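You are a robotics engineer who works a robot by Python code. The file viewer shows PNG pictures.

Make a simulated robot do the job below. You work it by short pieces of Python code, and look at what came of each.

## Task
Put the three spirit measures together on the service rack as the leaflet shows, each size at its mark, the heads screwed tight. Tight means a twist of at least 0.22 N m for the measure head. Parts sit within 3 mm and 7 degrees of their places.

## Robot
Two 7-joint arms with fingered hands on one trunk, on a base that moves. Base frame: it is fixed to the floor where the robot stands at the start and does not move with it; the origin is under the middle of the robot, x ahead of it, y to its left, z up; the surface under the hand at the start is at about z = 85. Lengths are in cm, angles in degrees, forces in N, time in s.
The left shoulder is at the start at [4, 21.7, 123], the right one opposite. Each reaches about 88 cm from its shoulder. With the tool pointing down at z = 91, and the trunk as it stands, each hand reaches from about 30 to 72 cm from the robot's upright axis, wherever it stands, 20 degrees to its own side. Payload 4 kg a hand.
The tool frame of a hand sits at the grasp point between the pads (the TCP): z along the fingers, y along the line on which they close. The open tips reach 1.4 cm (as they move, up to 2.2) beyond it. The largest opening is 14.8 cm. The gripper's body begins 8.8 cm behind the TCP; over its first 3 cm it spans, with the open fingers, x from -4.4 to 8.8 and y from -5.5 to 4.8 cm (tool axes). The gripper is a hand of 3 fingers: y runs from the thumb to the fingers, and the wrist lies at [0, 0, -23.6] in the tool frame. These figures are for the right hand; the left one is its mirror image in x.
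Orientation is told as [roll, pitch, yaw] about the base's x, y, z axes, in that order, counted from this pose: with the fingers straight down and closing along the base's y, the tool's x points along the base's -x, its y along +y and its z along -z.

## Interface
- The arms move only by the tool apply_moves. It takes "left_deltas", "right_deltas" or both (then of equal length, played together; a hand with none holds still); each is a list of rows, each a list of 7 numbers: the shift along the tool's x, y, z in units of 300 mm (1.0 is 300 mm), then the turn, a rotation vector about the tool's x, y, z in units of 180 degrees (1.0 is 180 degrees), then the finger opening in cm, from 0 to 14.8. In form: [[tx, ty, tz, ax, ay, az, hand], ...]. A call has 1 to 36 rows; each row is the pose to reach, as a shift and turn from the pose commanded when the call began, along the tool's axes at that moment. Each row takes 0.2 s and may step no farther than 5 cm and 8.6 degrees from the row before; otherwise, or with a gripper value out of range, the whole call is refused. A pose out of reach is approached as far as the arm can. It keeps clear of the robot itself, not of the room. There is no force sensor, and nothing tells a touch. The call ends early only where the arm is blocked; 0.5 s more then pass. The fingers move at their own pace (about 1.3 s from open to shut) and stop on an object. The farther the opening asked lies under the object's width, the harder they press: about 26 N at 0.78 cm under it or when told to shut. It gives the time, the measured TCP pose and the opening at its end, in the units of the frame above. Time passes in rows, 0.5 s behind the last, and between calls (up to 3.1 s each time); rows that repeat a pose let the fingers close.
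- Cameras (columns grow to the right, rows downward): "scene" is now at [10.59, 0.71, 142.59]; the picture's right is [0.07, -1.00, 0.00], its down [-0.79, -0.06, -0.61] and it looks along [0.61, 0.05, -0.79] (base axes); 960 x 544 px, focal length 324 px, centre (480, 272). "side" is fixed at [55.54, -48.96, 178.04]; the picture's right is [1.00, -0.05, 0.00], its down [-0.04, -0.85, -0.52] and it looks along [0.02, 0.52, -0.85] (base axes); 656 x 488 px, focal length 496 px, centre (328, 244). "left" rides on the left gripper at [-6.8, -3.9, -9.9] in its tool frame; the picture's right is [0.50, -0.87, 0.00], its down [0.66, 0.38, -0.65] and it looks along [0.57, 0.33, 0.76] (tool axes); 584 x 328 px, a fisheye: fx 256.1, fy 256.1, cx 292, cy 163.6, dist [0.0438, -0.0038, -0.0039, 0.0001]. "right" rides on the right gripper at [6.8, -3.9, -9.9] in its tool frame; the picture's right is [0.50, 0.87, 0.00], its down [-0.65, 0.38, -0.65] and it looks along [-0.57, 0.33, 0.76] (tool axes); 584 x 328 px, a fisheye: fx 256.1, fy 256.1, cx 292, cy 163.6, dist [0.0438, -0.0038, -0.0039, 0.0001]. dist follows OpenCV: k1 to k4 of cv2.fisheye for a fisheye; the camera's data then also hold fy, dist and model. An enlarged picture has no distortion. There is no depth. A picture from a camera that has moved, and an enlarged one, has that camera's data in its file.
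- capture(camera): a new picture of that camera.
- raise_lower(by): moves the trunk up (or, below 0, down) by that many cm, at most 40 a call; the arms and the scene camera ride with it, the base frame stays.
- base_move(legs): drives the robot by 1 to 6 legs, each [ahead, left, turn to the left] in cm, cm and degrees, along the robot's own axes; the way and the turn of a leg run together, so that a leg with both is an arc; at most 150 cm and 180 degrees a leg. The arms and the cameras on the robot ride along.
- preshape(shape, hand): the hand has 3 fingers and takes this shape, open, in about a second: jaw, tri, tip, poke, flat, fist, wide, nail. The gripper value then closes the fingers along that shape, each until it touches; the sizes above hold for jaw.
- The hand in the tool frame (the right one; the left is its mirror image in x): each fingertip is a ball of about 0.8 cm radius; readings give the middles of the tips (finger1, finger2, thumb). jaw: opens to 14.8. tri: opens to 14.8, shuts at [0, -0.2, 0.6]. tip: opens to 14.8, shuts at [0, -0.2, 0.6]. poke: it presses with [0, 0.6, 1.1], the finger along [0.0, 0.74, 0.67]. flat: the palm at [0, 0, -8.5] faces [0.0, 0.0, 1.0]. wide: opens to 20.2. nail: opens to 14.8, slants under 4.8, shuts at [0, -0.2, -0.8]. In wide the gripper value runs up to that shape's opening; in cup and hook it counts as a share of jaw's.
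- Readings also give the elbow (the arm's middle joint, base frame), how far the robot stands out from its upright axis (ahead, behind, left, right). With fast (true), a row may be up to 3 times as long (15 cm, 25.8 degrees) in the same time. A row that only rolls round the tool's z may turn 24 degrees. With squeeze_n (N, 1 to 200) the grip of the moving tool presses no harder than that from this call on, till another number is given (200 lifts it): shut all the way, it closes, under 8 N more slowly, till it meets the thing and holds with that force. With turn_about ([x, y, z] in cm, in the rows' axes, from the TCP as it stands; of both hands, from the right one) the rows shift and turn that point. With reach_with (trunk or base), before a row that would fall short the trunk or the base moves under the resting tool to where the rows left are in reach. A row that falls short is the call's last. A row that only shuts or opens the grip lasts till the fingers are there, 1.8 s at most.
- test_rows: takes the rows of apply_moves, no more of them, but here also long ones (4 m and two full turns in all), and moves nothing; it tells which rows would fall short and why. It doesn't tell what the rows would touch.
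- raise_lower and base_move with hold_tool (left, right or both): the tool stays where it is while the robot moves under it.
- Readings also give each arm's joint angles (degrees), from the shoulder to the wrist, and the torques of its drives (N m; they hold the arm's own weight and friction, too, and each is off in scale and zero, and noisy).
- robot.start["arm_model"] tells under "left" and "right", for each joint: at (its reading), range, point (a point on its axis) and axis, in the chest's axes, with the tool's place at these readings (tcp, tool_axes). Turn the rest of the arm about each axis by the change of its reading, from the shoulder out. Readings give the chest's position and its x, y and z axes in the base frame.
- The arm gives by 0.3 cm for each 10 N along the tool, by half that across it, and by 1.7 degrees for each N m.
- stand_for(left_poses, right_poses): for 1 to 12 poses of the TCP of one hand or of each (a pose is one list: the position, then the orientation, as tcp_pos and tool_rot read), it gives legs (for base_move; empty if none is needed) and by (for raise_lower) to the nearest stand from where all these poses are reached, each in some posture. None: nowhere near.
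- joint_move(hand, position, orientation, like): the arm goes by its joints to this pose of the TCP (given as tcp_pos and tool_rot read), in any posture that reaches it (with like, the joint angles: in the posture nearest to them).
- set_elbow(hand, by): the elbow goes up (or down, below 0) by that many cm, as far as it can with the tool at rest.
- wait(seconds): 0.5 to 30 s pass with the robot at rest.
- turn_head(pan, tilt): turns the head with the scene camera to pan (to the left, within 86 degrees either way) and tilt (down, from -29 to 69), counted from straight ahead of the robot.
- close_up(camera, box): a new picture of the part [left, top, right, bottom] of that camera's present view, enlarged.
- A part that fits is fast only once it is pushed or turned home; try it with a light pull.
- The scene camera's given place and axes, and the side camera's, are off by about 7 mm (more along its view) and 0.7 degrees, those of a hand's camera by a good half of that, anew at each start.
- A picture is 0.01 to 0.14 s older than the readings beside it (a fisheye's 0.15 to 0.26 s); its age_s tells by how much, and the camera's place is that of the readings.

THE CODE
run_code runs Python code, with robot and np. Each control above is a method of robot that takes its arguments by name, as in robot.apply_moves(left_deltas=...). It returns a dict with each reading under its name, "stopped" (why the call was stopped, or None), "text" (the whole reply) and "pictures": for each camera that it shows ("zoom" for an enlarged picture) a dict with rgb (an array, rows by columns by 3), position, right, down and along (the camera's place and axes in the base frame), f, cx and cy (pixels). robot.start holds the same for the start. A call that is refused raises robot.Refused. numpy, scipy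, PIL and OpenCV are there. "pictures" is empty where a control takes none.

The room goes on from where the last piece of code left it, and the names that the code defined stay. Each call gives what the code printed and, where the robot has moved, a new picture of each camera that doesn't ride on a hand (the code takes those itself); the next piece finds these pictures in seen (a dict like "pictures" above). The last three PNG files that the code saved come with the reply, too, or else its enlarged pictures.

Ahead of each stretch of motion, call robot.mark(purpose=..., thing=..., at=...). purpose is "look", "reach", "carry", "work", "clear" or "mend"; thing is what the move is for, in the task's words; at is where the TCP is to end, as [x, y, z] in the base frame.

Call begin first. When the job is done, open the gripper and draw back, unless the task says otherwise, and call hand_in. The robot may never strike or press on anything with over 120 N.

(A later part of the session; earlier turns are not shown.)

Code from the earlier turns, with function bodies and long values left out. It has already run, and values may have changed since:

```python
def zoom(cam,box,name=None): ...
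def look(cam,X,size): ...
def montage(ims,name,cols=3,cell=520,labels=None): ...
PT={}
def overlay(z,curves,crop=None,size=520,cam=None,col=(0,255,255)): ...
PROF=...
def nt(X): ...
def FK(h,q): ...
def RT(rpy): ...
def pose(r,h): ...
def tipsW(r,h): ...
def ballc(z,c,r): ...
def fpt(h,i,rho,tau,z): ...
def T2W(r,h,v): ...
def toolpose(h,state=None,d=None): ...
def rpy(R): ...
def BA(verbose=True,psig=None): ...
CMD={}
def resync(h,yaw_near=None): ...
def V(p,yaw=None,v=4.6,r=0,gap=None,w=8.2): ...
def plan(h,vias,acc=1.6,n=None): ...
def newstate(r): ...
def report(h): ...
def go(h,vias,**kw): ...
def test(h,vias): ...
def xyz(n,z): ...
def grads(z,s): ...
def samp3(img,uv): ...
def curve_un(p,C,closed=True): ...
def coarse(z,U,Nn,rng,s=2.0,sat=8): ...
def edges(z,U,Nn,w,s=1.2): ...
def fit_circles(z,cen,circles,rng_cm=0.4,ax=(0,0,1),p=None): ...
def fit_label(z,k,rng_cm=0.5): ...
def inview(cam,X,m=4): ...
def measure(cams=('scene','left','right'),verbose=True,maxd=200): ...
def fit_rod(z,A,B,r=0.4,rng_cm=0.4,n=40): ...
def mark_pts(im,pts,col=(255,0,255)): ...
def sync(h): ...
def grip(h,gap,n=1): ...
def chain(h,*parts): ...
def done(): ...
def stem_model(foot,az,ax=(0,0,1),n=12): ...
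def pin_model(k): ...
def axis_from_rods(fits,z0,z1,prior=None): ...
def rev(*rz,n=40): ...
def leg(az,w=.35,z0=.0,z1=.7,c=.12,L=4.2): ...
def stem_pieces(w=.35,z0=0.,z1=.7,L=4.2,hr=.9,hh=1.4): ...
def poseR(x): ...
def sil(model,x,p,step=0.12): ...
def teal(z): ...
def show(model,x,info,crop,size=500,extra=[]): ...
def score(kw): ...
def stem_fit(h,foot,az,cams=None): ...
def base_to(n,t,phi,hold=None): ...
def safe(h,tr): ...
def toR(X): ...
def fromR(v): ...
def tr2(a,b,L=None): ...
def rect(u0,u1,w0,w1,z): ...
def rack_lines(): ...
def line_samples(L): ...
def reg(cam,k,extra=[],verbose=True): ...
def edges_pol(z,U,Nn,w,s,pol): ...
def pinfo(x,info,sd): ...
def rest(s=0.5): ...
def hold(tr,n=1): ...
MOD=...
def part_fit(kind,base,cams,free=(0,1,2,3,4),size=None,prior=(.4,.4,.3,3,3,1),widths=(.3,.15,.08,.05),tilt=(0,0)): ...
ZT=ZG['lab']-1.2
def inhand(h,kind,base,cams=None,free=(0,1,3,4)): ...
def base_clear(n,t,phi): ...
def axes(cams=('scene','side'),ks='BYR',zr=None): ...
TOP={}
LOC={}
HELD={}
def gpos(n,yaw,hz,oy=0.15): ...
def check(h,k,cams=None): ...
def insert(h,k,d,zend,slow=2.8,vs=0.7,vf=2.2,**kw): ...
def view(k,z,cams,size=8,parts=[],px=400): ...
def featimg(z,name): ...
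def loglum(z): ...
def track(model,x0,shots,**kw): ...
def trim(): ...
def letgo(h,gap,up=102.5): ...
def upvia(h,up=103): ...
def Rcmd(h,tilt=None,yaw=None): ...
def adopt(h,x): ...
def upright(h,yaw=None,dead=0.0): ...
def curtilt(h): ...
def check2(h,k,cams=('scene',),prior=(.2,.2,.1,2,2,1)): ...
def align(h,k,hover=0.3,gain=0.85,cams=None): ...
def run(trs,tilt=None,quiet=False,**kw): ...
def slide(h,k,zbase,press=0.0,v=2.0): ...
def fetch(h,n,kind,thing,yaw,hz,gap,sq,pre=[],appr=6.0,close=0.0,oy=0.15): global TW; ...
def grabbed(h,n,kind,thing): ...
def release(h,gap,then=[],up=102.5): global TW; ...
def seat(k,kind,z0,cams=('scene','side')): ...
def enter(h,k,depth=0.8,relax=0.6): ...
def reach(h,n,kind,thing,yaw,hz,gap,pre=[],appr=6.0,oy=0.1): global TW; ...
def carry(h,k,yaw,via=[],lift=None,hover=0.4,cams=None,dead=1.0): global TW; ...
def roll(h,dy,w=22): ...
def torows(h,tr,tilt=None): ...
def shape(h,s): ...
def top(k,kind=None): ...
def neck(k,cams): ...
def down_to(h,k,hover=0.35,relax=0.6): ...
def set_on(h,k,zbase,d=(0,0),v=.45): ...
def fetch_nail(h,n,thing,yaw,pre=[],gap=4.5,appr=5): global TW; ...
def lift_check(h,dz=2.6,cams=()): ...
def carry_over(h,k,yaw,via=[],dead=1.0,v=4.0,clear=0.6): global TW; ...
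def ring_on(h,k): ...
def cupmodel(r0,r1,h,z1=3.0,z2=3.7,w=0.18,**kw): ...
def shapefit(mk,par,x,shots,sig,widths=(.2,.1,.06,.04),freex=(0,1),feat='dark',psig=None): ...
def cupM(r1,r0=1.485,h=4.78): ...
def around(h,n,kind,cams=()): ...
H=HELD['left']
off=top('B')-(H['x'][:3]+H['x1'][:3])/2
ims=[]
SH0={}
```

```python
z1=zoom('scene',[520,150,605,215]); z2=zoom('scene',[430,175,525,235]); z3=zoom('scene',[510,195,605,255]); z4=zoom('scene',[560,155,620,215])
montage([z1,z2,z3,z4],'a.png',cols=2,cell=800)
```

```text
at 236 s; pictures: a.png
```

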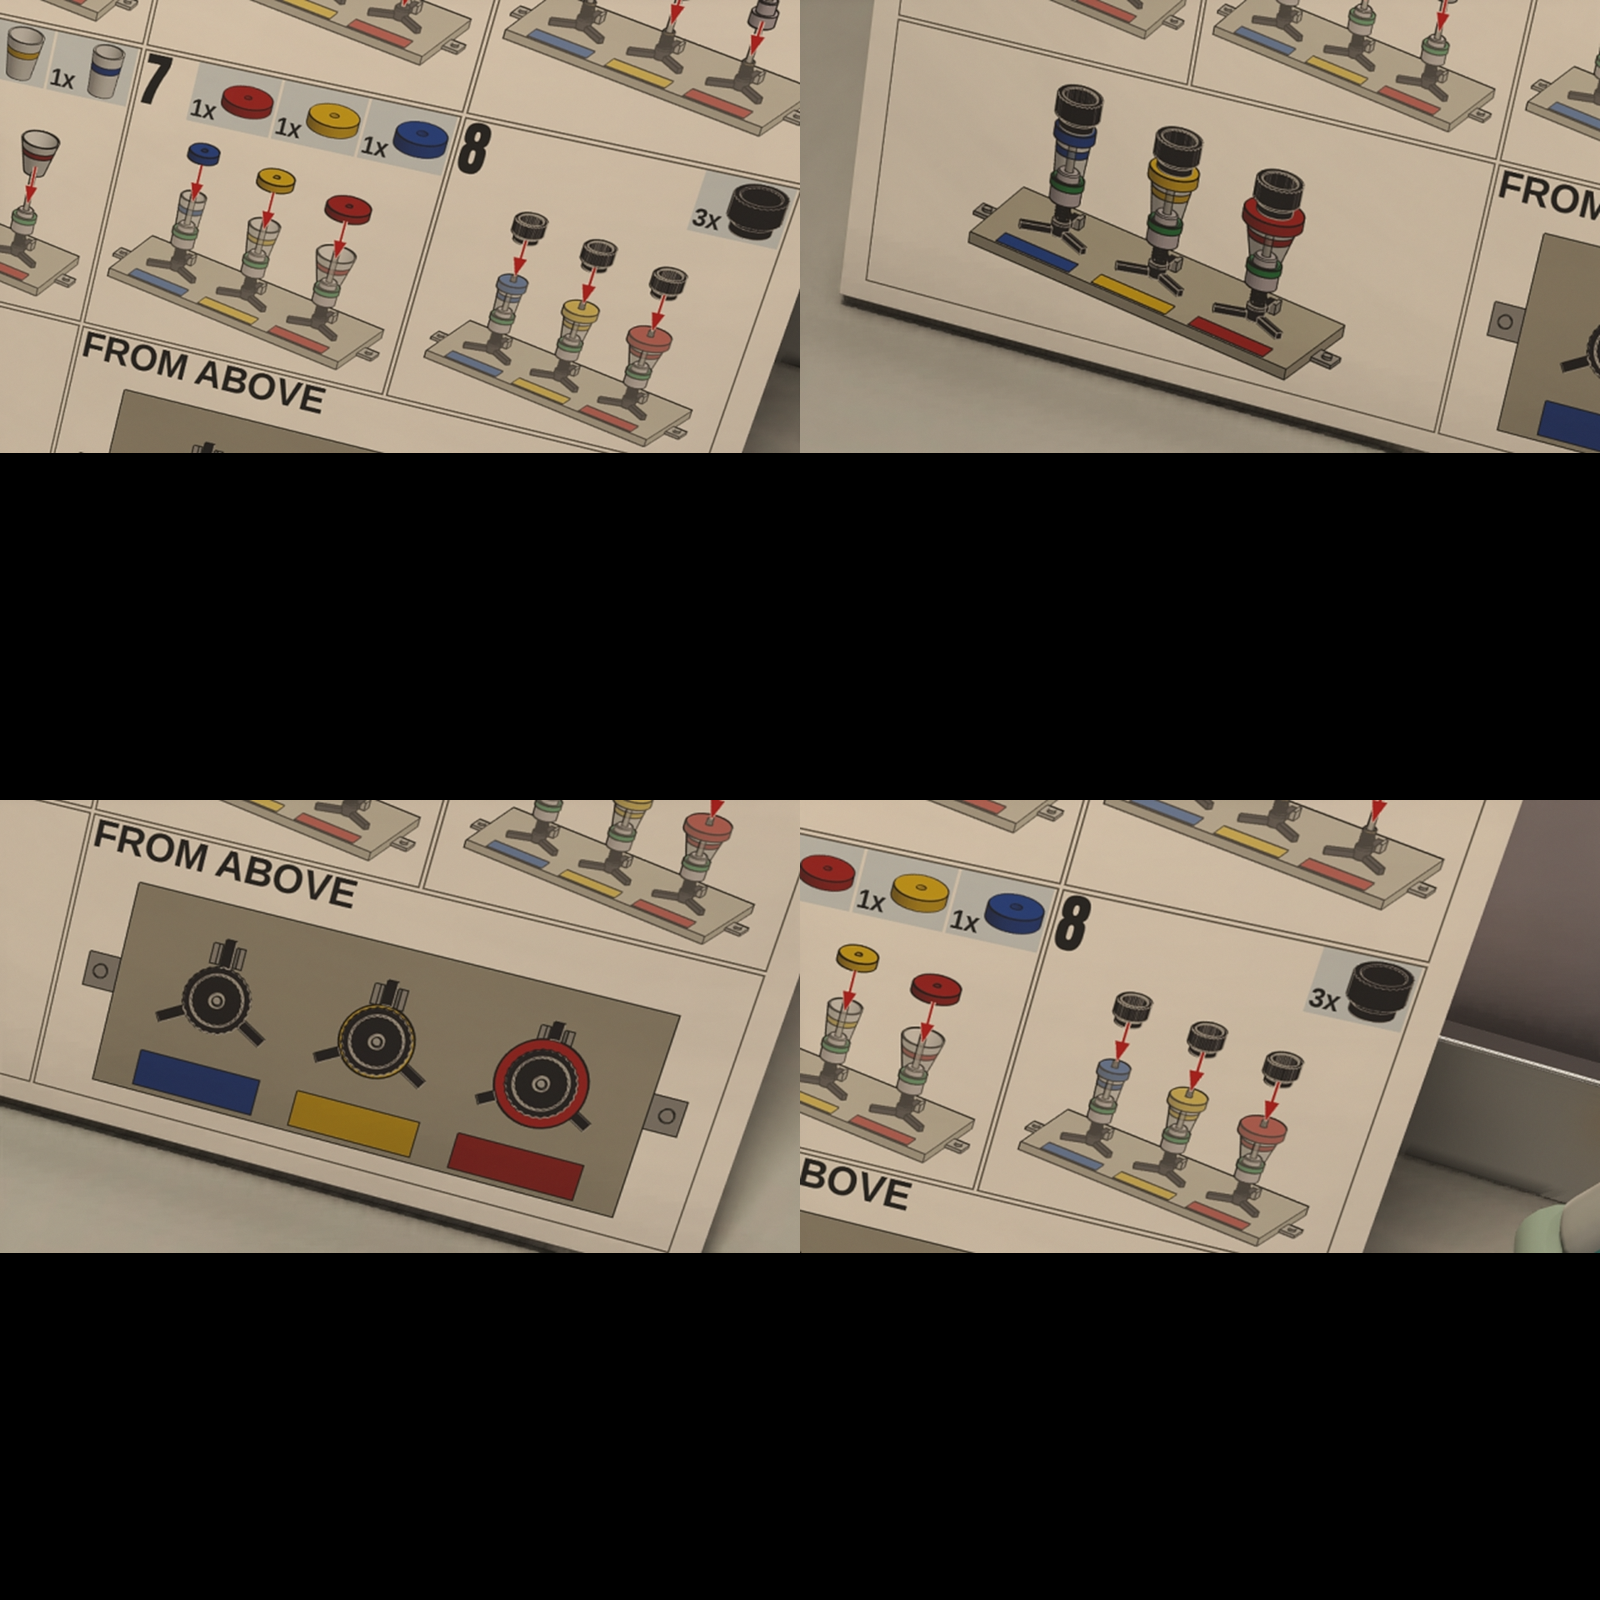

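```python
def discmodel(r,h,rh=.46,ch=.08): return dict(p=[rev((r,0),(r,h-ch),(r-ch,h),n=56)],c=[(rh,h)],h=h)
def headmodel(R=2.31,z1=1.1,h=3.2,rb=1.8,ri=1.75): return dict(p=[rev((R,z1),(R,h),n=56),rev((rb,0),(rb+.001,z1+.01),n=56)],c=[(ri,h)],h=h)
ims=[]; DISC={}
for n,r in [('discB',2.1),('discY',2.5),('discR',3.0)]:
    sh=SH0[n] if n!='discR' else SH0[n][1:]
    par,x,info=shapefit(lambda q:discmodel(*q),[r,1.1,.46],[*PT[n][:2],ZT,0,0,0],sh,[.1,.15,.05],widths=(.2,.12,.08,.05,.04)); DISC[n]=(par,x)
    ims+=show(discmodel(*par),x,info,(x[:3]+[0,0,.5],7.5),400)
for n in ['headL','headM','headR']:
    par,x,info=shapefit(lambda q:headmodel(*q),[2.31,1.1,3.2,1.8,1.75],[*PT[n][:2],ZT,0,0,0],SH0[n],[.1,.2,.15,.2,.1],widths=(.2,.12,.08,.06)); DISC[n]=(par,x)
    ims+=show(headmodel(*par),x,info,(x[:3]+[0,0,1.6],7.5),400)
montage(ims,'a.png',cols=4,cell=400)
```

```text
x [62.29  6.94 84.97  0.    0.    0.  ] par [2.12 1.1  0.46] [('scene', 144, 147)]
x [38.65 -1.07 84.97  0.    0.    0.  ] par [2.52 1.1  0.46] [('scene', 122, 183)]
x [ 81.42 -22.49  84.97   0.     0.     0.  ] par [3.01 1.12 0.46] [('side', 182, 198)]
x [64.13 16.27 84.97  0.    0.    0.  ] par [2.32 1.26 3.07 1.79 1.71] [('scene', 207, 227)]
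x [67.92 -4.06 84.97  0.    0.    0.  ] par [2.32 1.31 3.07 1.79 1.71] [('scene', 215, 243), ('side', 175, 202)]
x [ 59.39 -29.46  84.97   0.     0.     0.  ] par [2.28 1.19 3.16 1.77 1.79] [('scene', 193, 264), ('side', 136, 213)]
at 236 s; pictures: a.png
```

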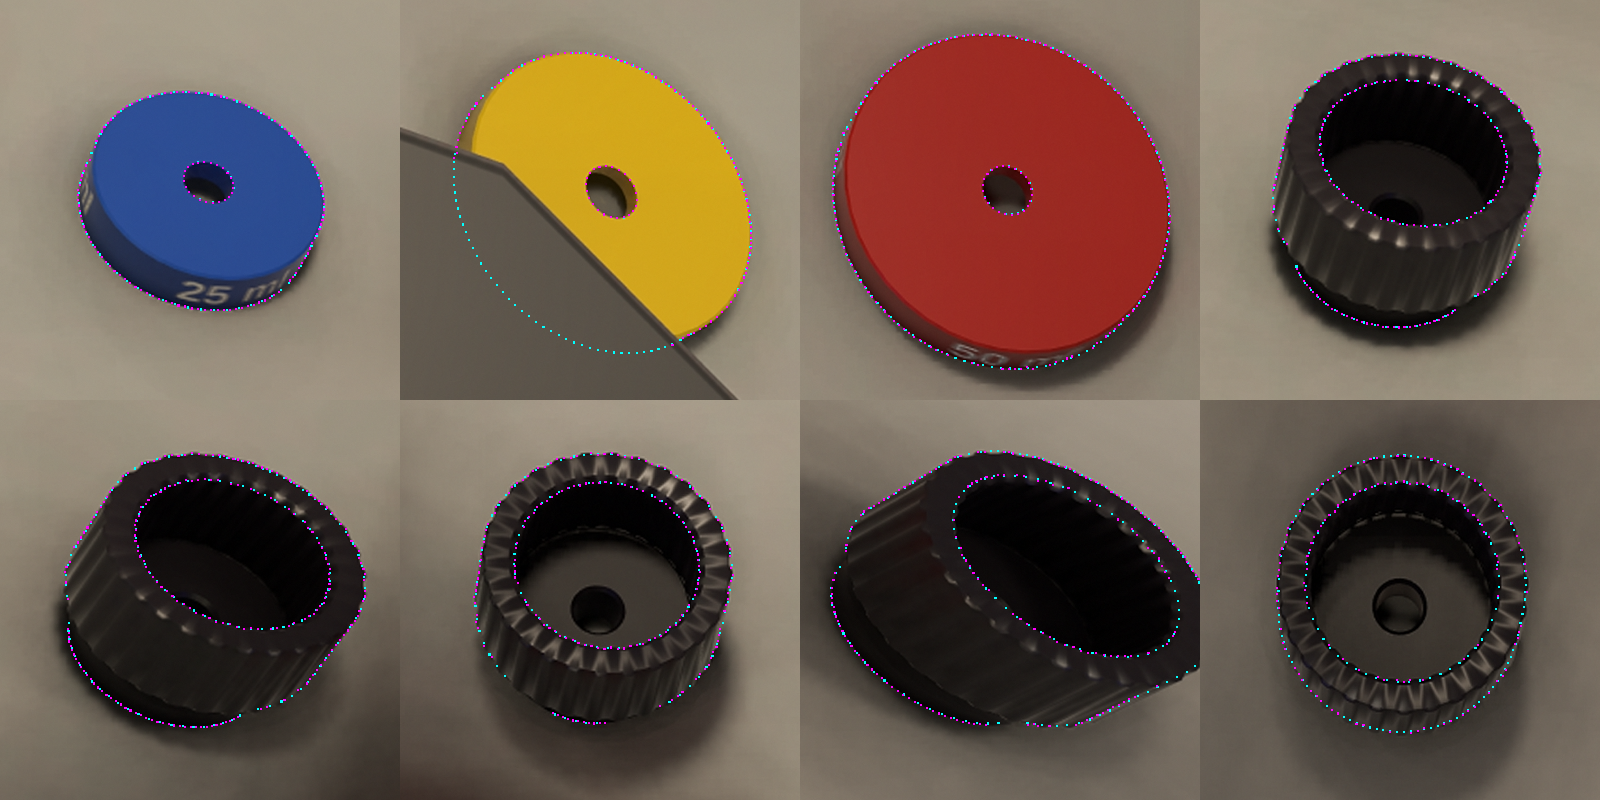

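```python
for n,r in [('discB',2.12),('discY',2.52),('discR',3.02)]:
    MOD[n]=discmodel(r,1.1); MOD[n]['feat']=n[-1]; LOC[n]=DISC[n][1][:2].copy(); PROF[n]=[(r,1.1),(r,0),(.46,1.1)]
MOD['head']=headmodel(2.32,1.28,3.08,1.79,1.71)
for n in ['headL','headM','headR']: LOC[n]=DISC[n][1][:2].copy()
robot.mark(purpose='reach',thing='35 ml cup',at=[*LOC['cupY'],ZT+4.0])
base_to(7.2,1.7,70,hold='right')
shape('right','jaw'); done()
```

```text
leg [-10.4 -11.9  47.6] aim [7.38 0.47] 60.32857003604377
stopped None base [7.17, 0.22, 60.6] chest [7.46, 0.4, 122.24] t 243.7
left cmd [  8.82  45.07 108.82] 48.1 | cam-cmd [0. 0. 0.] [-0.13 -0.15  0.  ] | read-cmd [-0.05 -0.14  0.1 ] | gap 5.24
   q [104.9, 47.5, -88.3, 122.6, -113.8, 116.8, -65.9] elbow [-18.8, 48.86, 129.28] tips [[-3.01, 1.74, 0.56], [2.86, 1.7, 0.5], [0.05, -3.29, 0.51]] tq [14.38, -3.12, 4.84, -0.06, 0.04, -0.25, 0.0] chest [7.46, 0.4, 122.24] t 243.7
right cmd [ 60.92  -0.33 103.85] 60.7 | cam-cmd [0. 0. 0.] [0.01 0.01 0.  ] | read-cmd [ 0.14  0.09 -0.08] | gap 4.29
   q [95.1, 100.5, -82.4, 129.8, -126.5, 124.8, 76.3] elbow [58.16, -27.88, 122.52] tips [[2.52, 1.53, -0.77], [-2.61, 1.46, -0.8], [-0.03, -3.02, -0.83]] tq [1.72, 0.03, 3.6, -0.76, -0.07, -0.05, -0.31] chest [7.46, 0.4, 122.24] t 243.7
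jaw 14.07 [[7.07, 3.96, 0.58], [-7.07, 4.06, 0.6], [-0.02, -8.0, 0.62]]
at 245 s; pictures: scene, side, z.png
```

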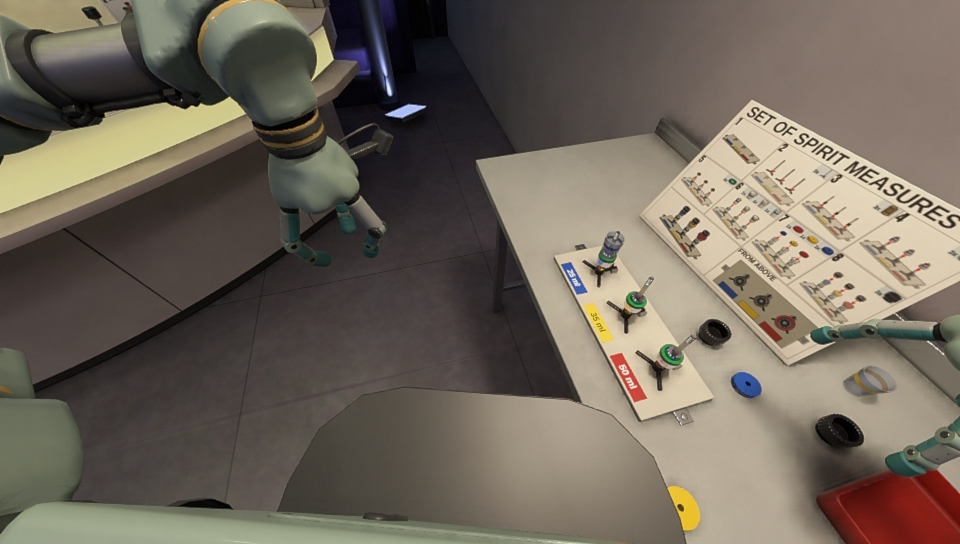

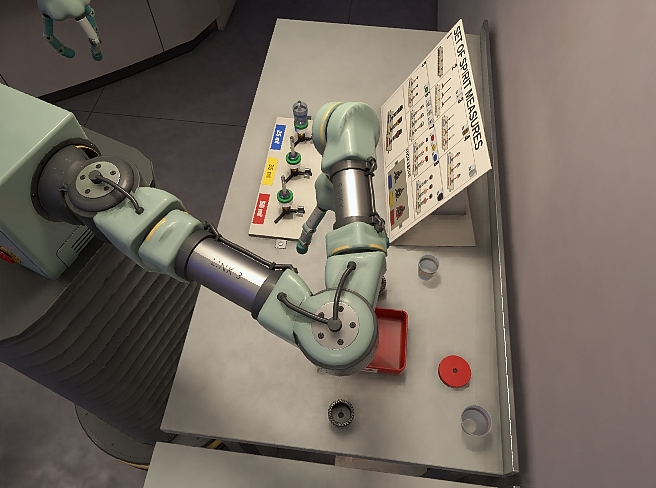

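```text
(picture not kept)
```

```python
reg('scene','Y')
x,info=part_fit('cupY',np.r_[LOC['cupY'],ZT],['scene','side'],free=(0,1),widths=(.15,.08,.05)); print([i['n'] for i in info])
reach('right','cupY','cupY','35 ml cup',120,4.0,6.2,appr=4.5,oy=0.12)
ims=around('right','cupY','cupY'); X=np.r_[LOC['cupY'],ZT+4]; ims+=[overlay(look(c,X,22),[],crop=(X,20)) for c in ('scene','side')]
montage(ims,'a.png',cols=3)
```

```text
reg scene [-0.    0.04 -0.01] [ 0.03 -0.   -0.  ] ['34/56', '30/56', '28/56', '72/72', '72/72', '72/72']
fit [79.22 -1.29 84.97  0.    0.    0.  ] sd [0. 0.] scene 596/625 side 557/572
[596, 557]
right cmd [79.31 -1.23 88.97] 120.0 | cam-cmd [ 0.08 -0.04 -0.06] [ 0.23 -0.09 -0.14] | read-cmd [0.23 0.07 0.07] | gap 6.2
   q [73.8, 88.9, -91.5, 83.5, -113.2, 86.0, 0.4] elbow [61.68, -21.39, 121.38] tips [[3.43, 1.92, 0.56], [-3.36, 2.04, 0.63], [0.0, -3.92, 0.56]] tq [5.27, 5.03, 4.63, -0.72, 0.01, -0.14, -0.26] chest [7.52, 0.51, 122.19] t 247.8
fit [79.33 -1.4  84.97  0.    0.    0.  ] sd [0.01 0.  ] right 334/603
in tool [0.08 0.1  3.94]
at 248 s; pictures: scene, side, a.png
```

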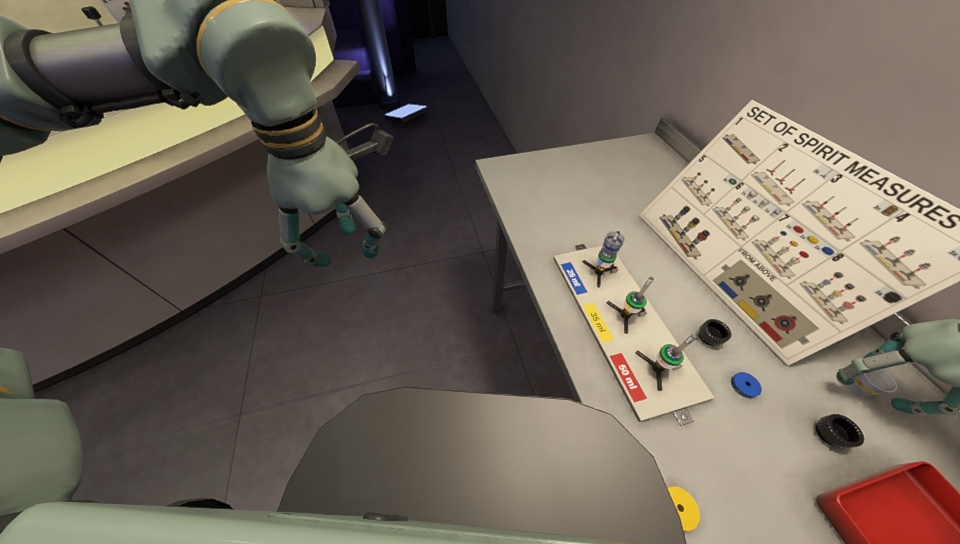

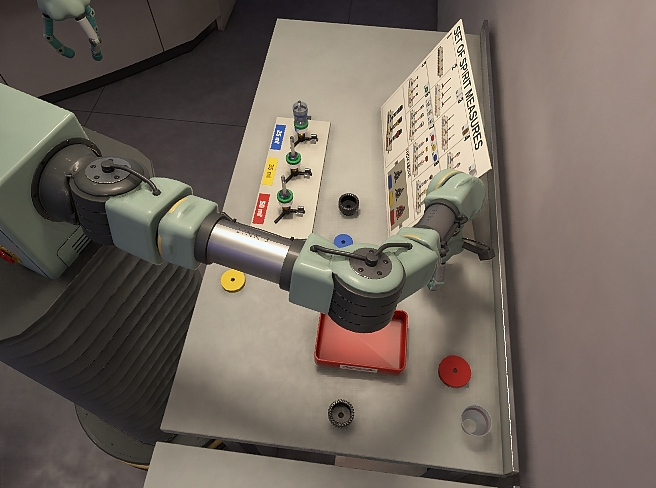

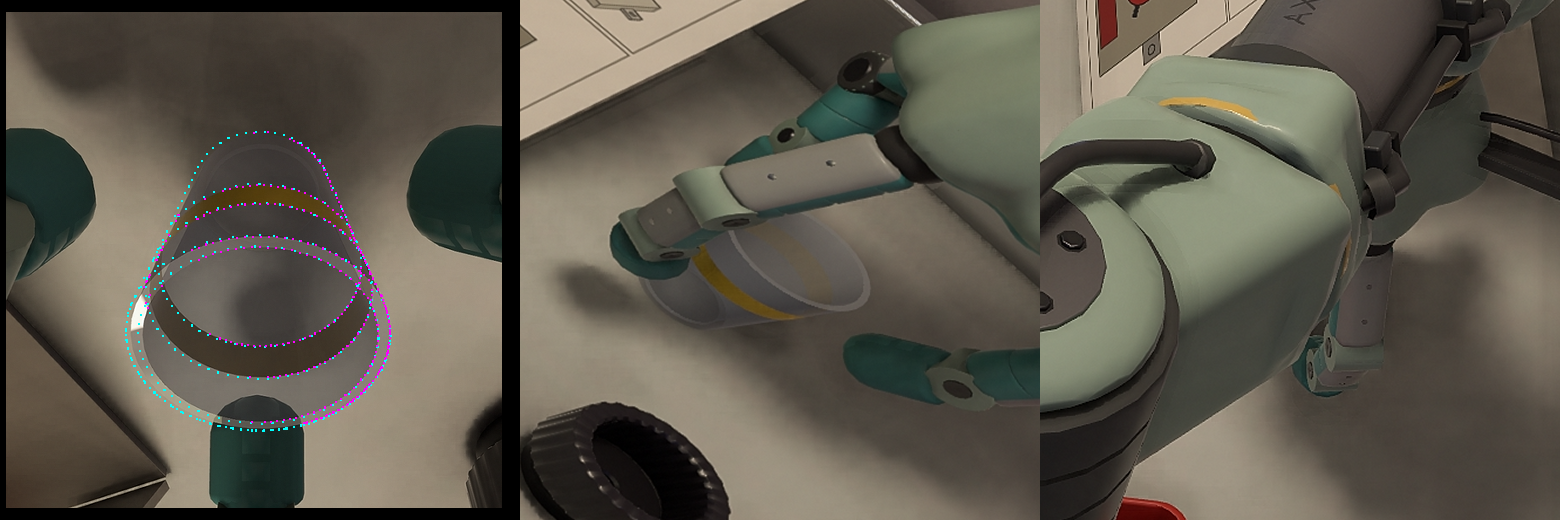

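```python
r=run({'right':chain('right',0.0)},squeeze_n=10)
ims=grabbed('right','cupY','cupY','35 ml cup'); X=np.r_[LOC['cupY'],ZT+3]
ims+=[overlay(look('scene',X,14),[],crop=(X,13))]
montage(ims,'a.png',cols=2)
```

```text
right cmd [79.31 -1.23 88.97] 120.0 | cam-cmd [ 0.07 -0.04 -0.08] [ 0.23 -0.1  -0.14] | read-cmd [0.22 0.07 0.05] | gap 3.48
   q [73.8, 88.9, -91.5, 83.5, -113.2, 85.9, 0.5] elbow [61.81, -21.54, 121.23] tips [[2.14, 1.2, 0.57], [-2.32, 1.15, 0.58], [0.07, -2.5, 0.66]] tq [5.29, 5.54, 4.25, -0.25, -0.13, -0.04, -0.29] chest [7.52, 0.5, 122.19] t 249.4
fit [79.38 -1.36 85.   -0.38 -0.59  0.  ] sd [0.01 0.01 0.19 0.17] right 433/599
in hand [0.08 0.04 3.89] tilt [-0.38 -0.59]
at 249 s; pictures: scene, side, a.png
```

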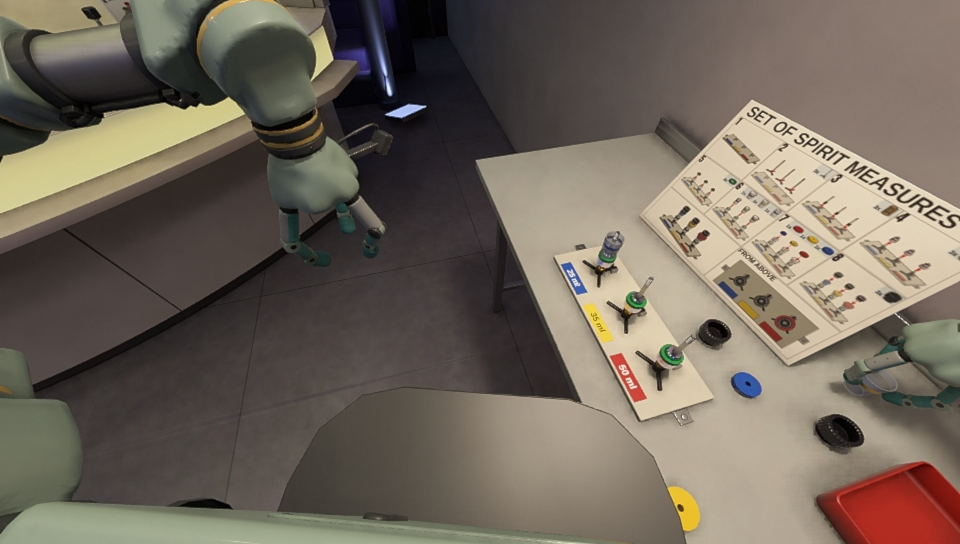

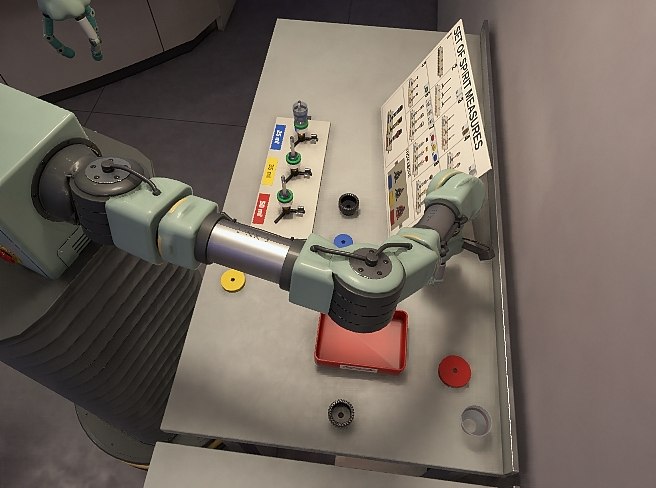

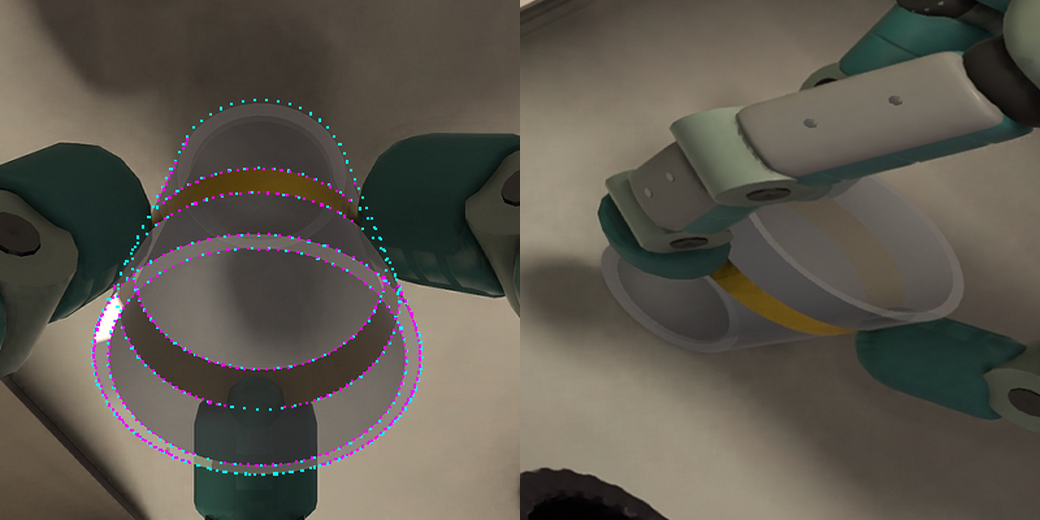

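```python
p0=CMD['right']['p']
ims=carry_over('right','Y',120,via=[V(np.r_[p0[:2],96],120,r=3.5,v=3),V([65,2,104.5],120,r=8,v=4.2)],dead=1.5)
H=HELD['right']
if np.hypot(*(TOP['Y']-H['x'][:3])[:2])<0.45: ims+=down_to('right','Y')
montage(ims,'a.png',cols=4,cell=400)
```

```text
right cmd [ 52.08  26.57 103.03] 120.0 | cam-cmd [ 0.02 -0.04  0.05] [-0.04  0.09 -0.1 ] | read-cmd [-0.04 -0.   -0.03] | gap 3.59
   q [88.6, 52.4, -78.9, 113.5, -130.1, 123.6, 49.2] elbow [63.65, 1.39, 122.01] tips [[2.13, 1.29, 0.63], [-2.32, 1.3, 0.56], [-0.03, -2.34, 0.47]] tq [13.36, 0.91, 5.34, -0.07, -0.13, -0.01, -0.32] chest [7.47, 0.66, 122.19] t 253.7
reg right [-0.02 -0.05  0.12] [-0.01  0.07  0.03] ['54/56', '26/56', '10/72', '65/72', '72/72']
fit [51.92 26.55 99.21  0.03 -0.25  0.  ] sd [0.01 0.01 0.15 0.14] right 466/602
fit [51.84 26.61 99.13  0.2  -0.06  0.  ] sd [0.01 0.01 0.   0.11 0.1 ] scene 435/592 right 456/602
off [ 0.29 -0.15 -6.17] hand only [ 0.21 -0.09 -6.25] predicted [ 0.07 -0.03 -6.25] tilt [ 0.2  -0.06]
shift in hand [-0.21  0.13  0.08]
reg right [ 0.02  0.06 -0.02] [ 0.07 -0.03  0.03] ['40/56', '37/56', '46/56', '11/72', '27/72', '59/72']
fit [52.04 26.46 93.44  0.73 -0.77  0.  ] sd [0.01 0.01 0.17 0.16] right 452/599
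fit [52.04 26.48 93.45  0.54 -0.82  0.  ] sd [0.01 0.01 0.   0.14 0.11] scene 442/588 right 344/599
off [ 0.08 -0.02 -0.49] hand only [ 0.09  0.   -0.48] predicted [ 0.06  0.02 -0.48] tilt [ 0.54 -0.82]
at 255 s; pictures: scene, side, a.png
```

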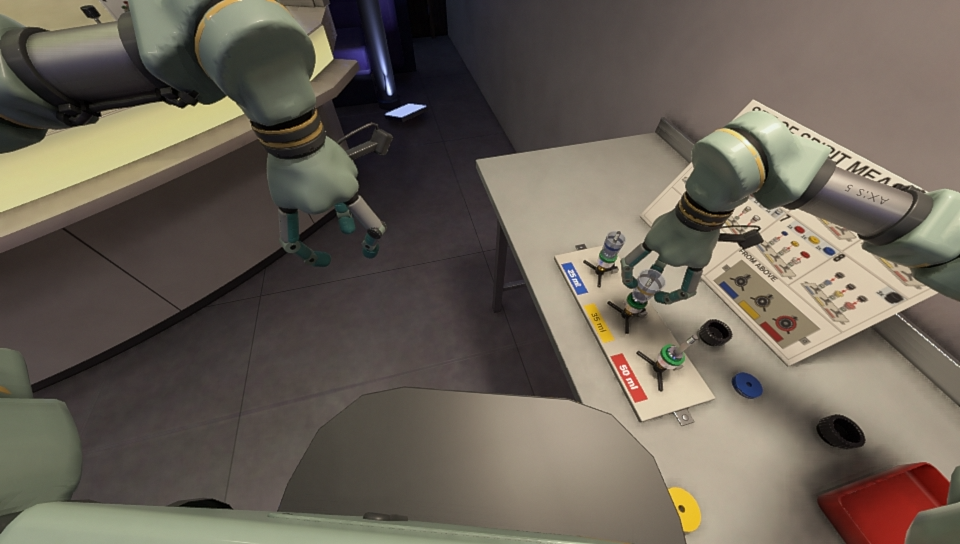

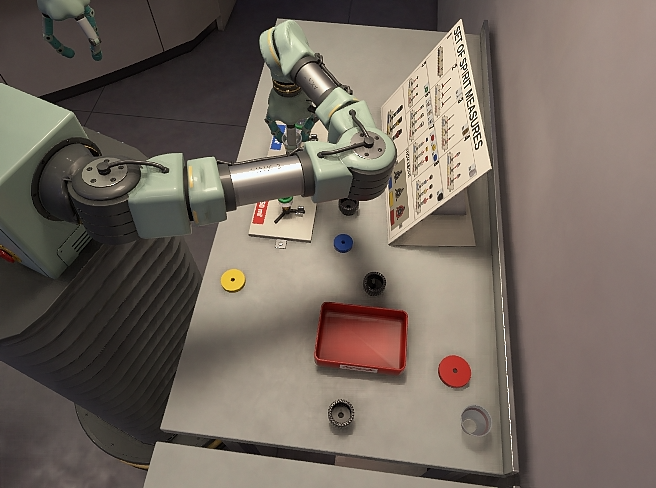

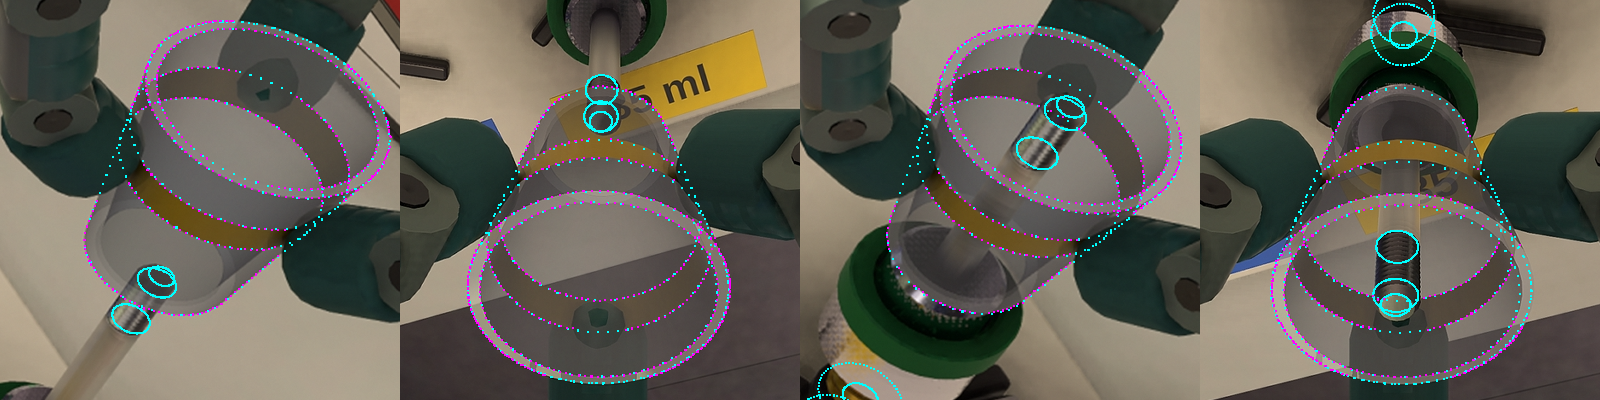

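```python
H=HELD['right']; off=top('Y')-(H['x'][:3]+H['x1'][:3])/2
ims=set_on('right','Y',5.88,off[:2]*0.6,v=.4)
ims+=seat('Y','ring',5.23,('scene','right'))
montage(ims,'a.png',cols=4,cell=400)
```

```text
right cmd [52.32 26.41 95.98] 120.0 | cam-cmd [0.07 0.08 0.14] [-0.03  0.13 -0.19] | read-cmd [0.03 0.1  0.1 ] | gap 3.61
   q [79.2, 53.1, -79.7, 113.6, -133.8, 115.2, 52.5] elbow [63.75, 0.92, 118.4] tips [[2.13, 1.29, 0.63], [-2.34, 1.37, 0.58], [-0.03, -2.34, 0.47]] tq [12.46, 2.13, 4.18, 0.4, -0.13, -0.06, -0.37] chest [7.42, 0.64, 122.19] t 256.5
reg right [-0.01  0.02  0.  ] [-0.   -0.05  0.11] ['43/56', '38/56', '48/56', '30/72', '21/72', '55/72']
fit [52.09 26.53 92.03  0.44 -0.36  0.  ] sd [0.01 0.01 0.17 0.16] right 456/598
fit [52.13 26.51 92.09  0.33 -0.43  0.  ] sd [0.01 0.01 0.   0.11 0.1 ] scene 441/588 right 467/599
off [-0.   -0.05  0.87] hand only [ 0.03 -0.07  0.93] predicted [-0.03 -0.07  0.93] tilt [ 0.33 -0.43]
base over rack 5.955137877858675 5.899389660037528 hand short by 0.023955687260027503
fit [52.06 26.45 91.25 -0.69  1.41  0.  ] sd [0.01 0.01 0.01 0.88 0.86] scene 102/168 right 89/159
SEAT Y ring z 5.12 xy off [-0.01 -0.02] tilt [-0.69  1.41]
at 257 s; pictures: scene, side, a.png
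```

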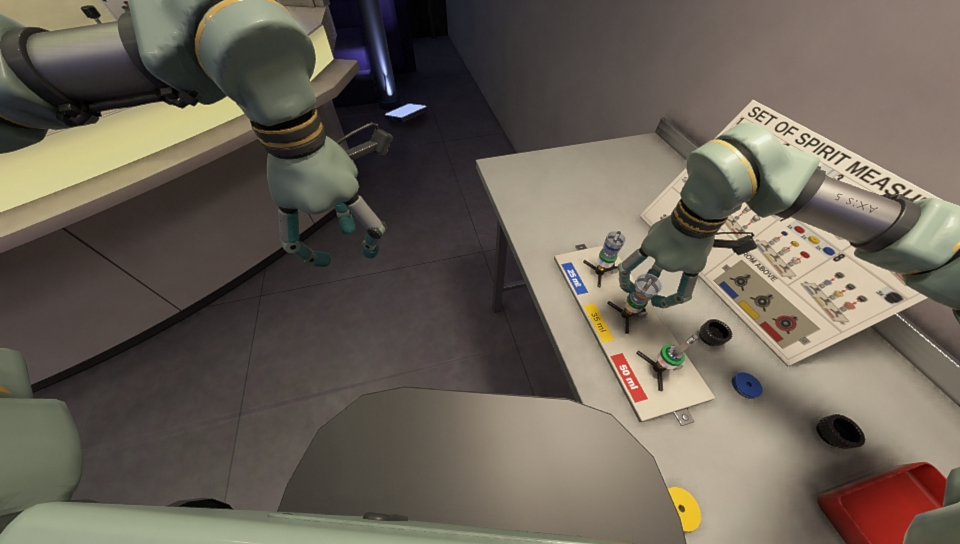

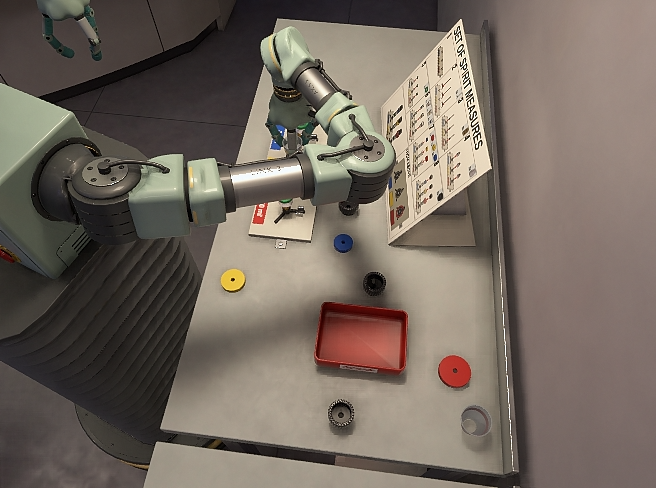

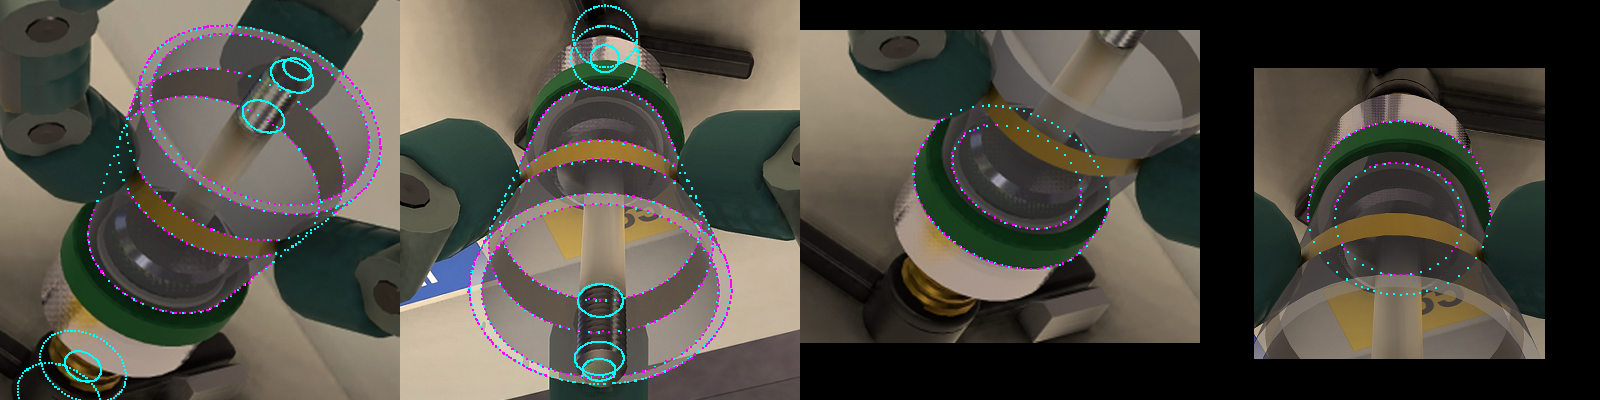

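```python
letgo('right',6.0,103)
reach('right','cupR','cupR','50 ml cup',20,4.0,7.2,pre=[V(np.r_[CMD['right']['p'][:2],103.5],120,r=3,v=4,gap=6.0)],appr=4.5,oy=0.08)
ims=around('right','cupR','cupR'); X=np.r_[LOC['cupR'],ZT+4]; ims+=[overlay(look(c,X,22),[],crop=(X,20)) for c in ('side',)]
ims+=seat('Y','cupY',5.93,('scene','side'))
montage(ims,'a.png',cols=4,cell=400)
```

```text
right cmd [ 82.5  -32.37  88.97] 20.0 | cam-cmd [ 0.02 -0.08  0.05] [-0.06 -0.18 -0.05] | read-cmd [0.19 0.1  0.05] | gap 7.11
   q [93.5, 106.6, -116.1, 50.7, -100.5, 85.1, 48.5] elbow [55.76, -30.94, 120.8] tips [[3.77, 2.17, 0.64], [-3.76, 2.17, 0.61], [-0.01, -4.36, 0.59]] tq [-2.62, -1.15, 3.35, -1.75, -0.19, 0.06, -0.29] chest [7.41, 0.25, 122.44] t 263.3
fit [ 82.44 -32.25  84.97   0.     0.     0.  ] sd [0. 0.] right 624/696
in tool [0.02 0.22 4.05]
fit [52.18 26.54 92.06 -0.04  0.01  0.  ] sd [0.01 0.01 0.   0.1  0.11] scene 539/588 side 537/581
SEAT Y cupY z 5.93 xy off [0.11 0.07] tilt [-0.04  0.01]
at 263 s; pictures: scene, side, a.png
```

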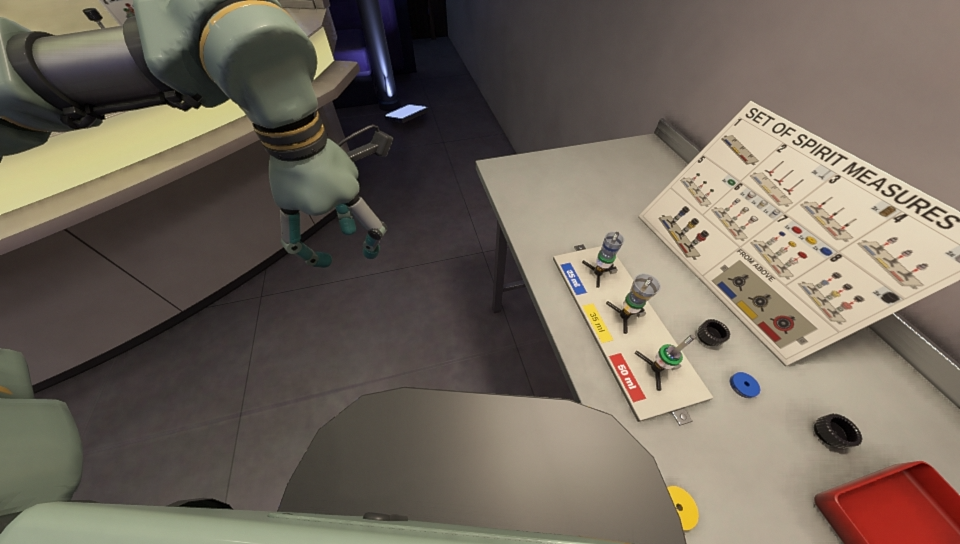

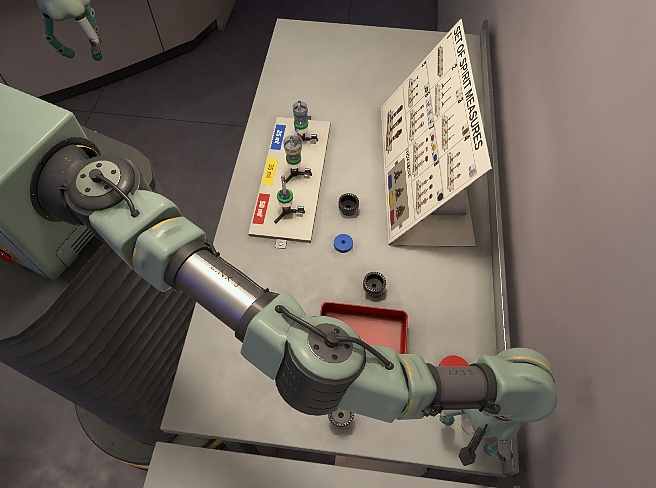

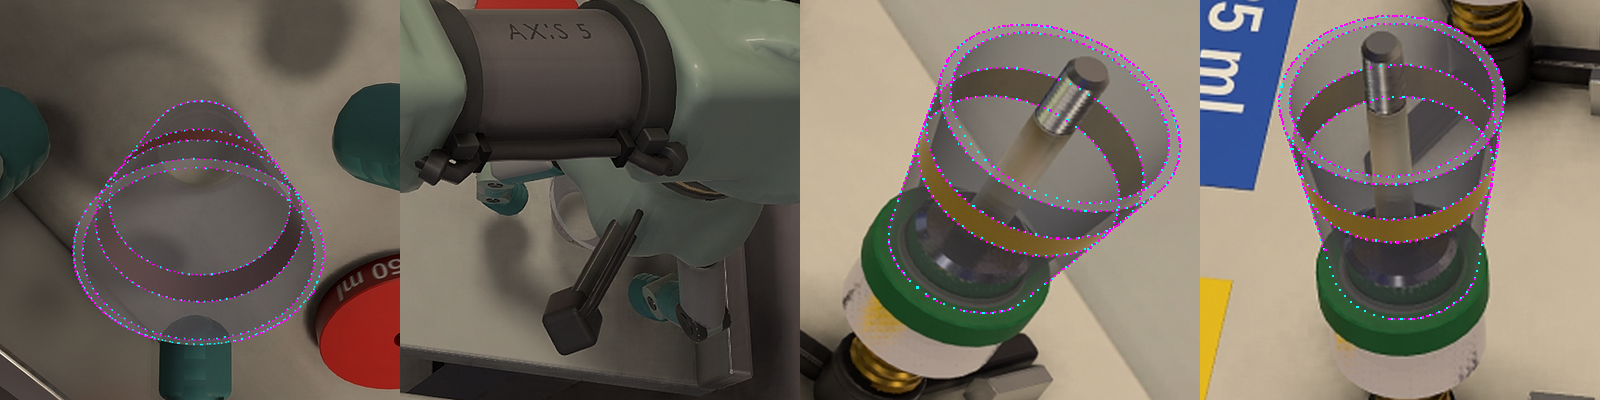

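```python
r=run({'right':chain('right',0.0)},squeeze_n=10)
ims=grabbed('right','cupR','cupR','50 ml cup')
p,R=toolpose('right'); x,info=part_fit('cupR',p+R@HELD['right']['o'],['right'],prior=(.3,.3,.3,3,3,1),widths=(.15,.08,.05)); ims+=show(MOD['cupR'],x,info,(x[:3]+[0,0,2.4],9),520)
montage(ims,'a.png',cols=2)
```

```text
right cmd [ 82.5  -32.37  88.97] 20.0 | cam-cmd [ 0.03 -0.07  0.05] [-0.06 -0.18 -0.03] | read-cmd [0.2  0.11 0.05] | gap 4.2
   q [93.5, 106.6, -116.1, 50.7, -100.5, 85.1, 48.5] elbow [55.76, -30.94, 120.8] tips [[2.52, 1.45, 0.67], [-2.34, 1.41, 0.59], [0.0, -2.75, 0.48]] tq [-2.34, -0.8, 3.46, -1.76, -0.18, 0.0, -0.31] chest [7.41, 0.24, 122.44] t 265.1
fit [ 82.58 -32.3   85.     0.71  -0.25   0.  ] sd [0.01 0.01 0.17 0.17] right 457/696
in hand [-0.08  0.12  4.02] tilt [ 0.71 -0.25]
fit [ 82.5  -32.4   85.11   0.32   0.16   0.  ] sd [0.01 0.01 0.01 0.14 0.13] right 549/696
at 265 s; pictures: scene, side, a.png
```

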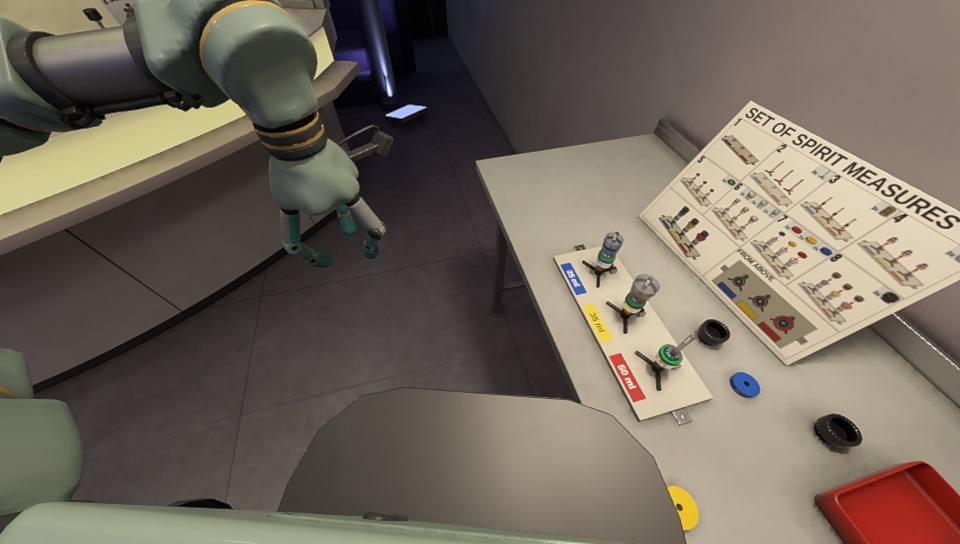

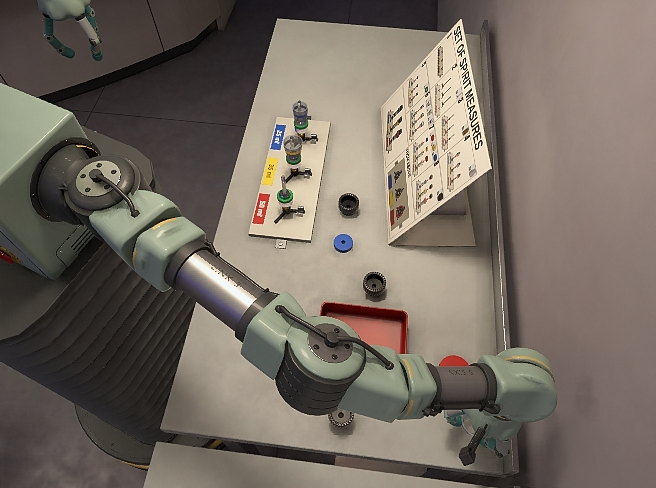

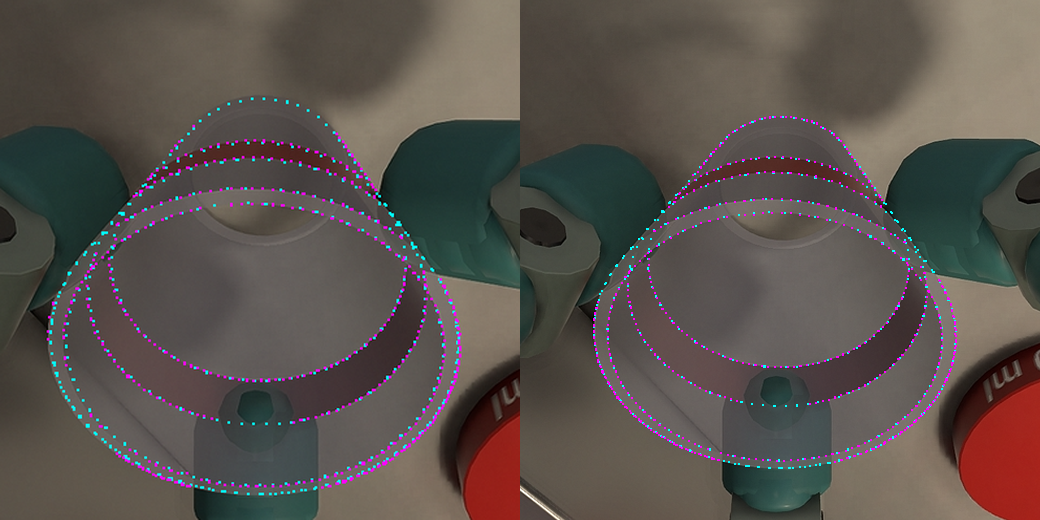

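```python
adopt('right',x); p0=CMD['right']['p']
ims=carry_over('right','R',105,via=[V(np.r_[p0[:2],97],20,r=4,v=3),V([63,-2,104.8],85,r=9,v=4.2)],dead=1.5)
H=HELD['right']
if np.hypot(*(TOP['R']-H['x'][:3])[:2])<0.45: ims+=down_to('right','R')
montage(ims,'a.png',cols=4,cell=400)
```

```text
right cmd [ 50.16  15.72 103.05] 105.0 | cam-cmd [-0.    0.13 -0.13] [0.16 0.15 0.16] | read-cmd [-0.05  0.13 -0.34] | gap 4.2
   q [76.2, 65.2, -62.6, 134.1, -132.2, 132.2, 65.8] elbow [64.64, -7.08, 119.51] tips [[2.43, 1.33, 0.48], [-2.4, 1.36, 0.6], [0.0, -2.75, 0.48]] tq [9.49, 3.6, 4.46, -0.88, -0.08, -0.03, -0.34] chest [7.53, 0.58, 122.06] t 270.2
reg right [ 0.12 -0.    0.15] [ 0.06 -0.07  0.06] ['53/56', '30/56', '40/72', '60/72']
fit [50.02 15.81 98.9  -0.17  0.7   0.  ] sd [0.01 0.01 0.15 0.16] right 525/696
fit [50.02 15.82 98.91 -0.4   0.8   0.  ] sd [0.01 0.01 0.   0.1  0.09] scene 544/705 right 404/696
off [ 0.11 -0.14 -5.95] hand only [ 0.11 -0.12 -5.94] predicted [ 0.05 -0.03 -5.94] tilt [-0.4  0.8]
shift in hand [-0.12  0.03 -0.01]
reg right [ 0.02 -0.01  0.1 ] [ 0.04 -0.   -0.01] ['10/56', '42/56', '33/56', '38/72', '63/72', '36/72']
fit [50.09 15.79 93.39  0.21  0.91  0.  ] sd [0.01 0.01 0.15 0.17] right 512/697
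fit [50.13 15.75 93.46 -0.17  0.91  0.  ] sd [0.01 0.01 0.   0.1  0.09] scene 527/702 right 523/697
off [ 0.   -0.06 -0.5 ] hand only [ 0.04 -0.11 -0.43] predicted [ 0.01 -0.1  -0.43] tilt [-0.17  0.91]
at 272 s; pictures: scene, side, a.png
```

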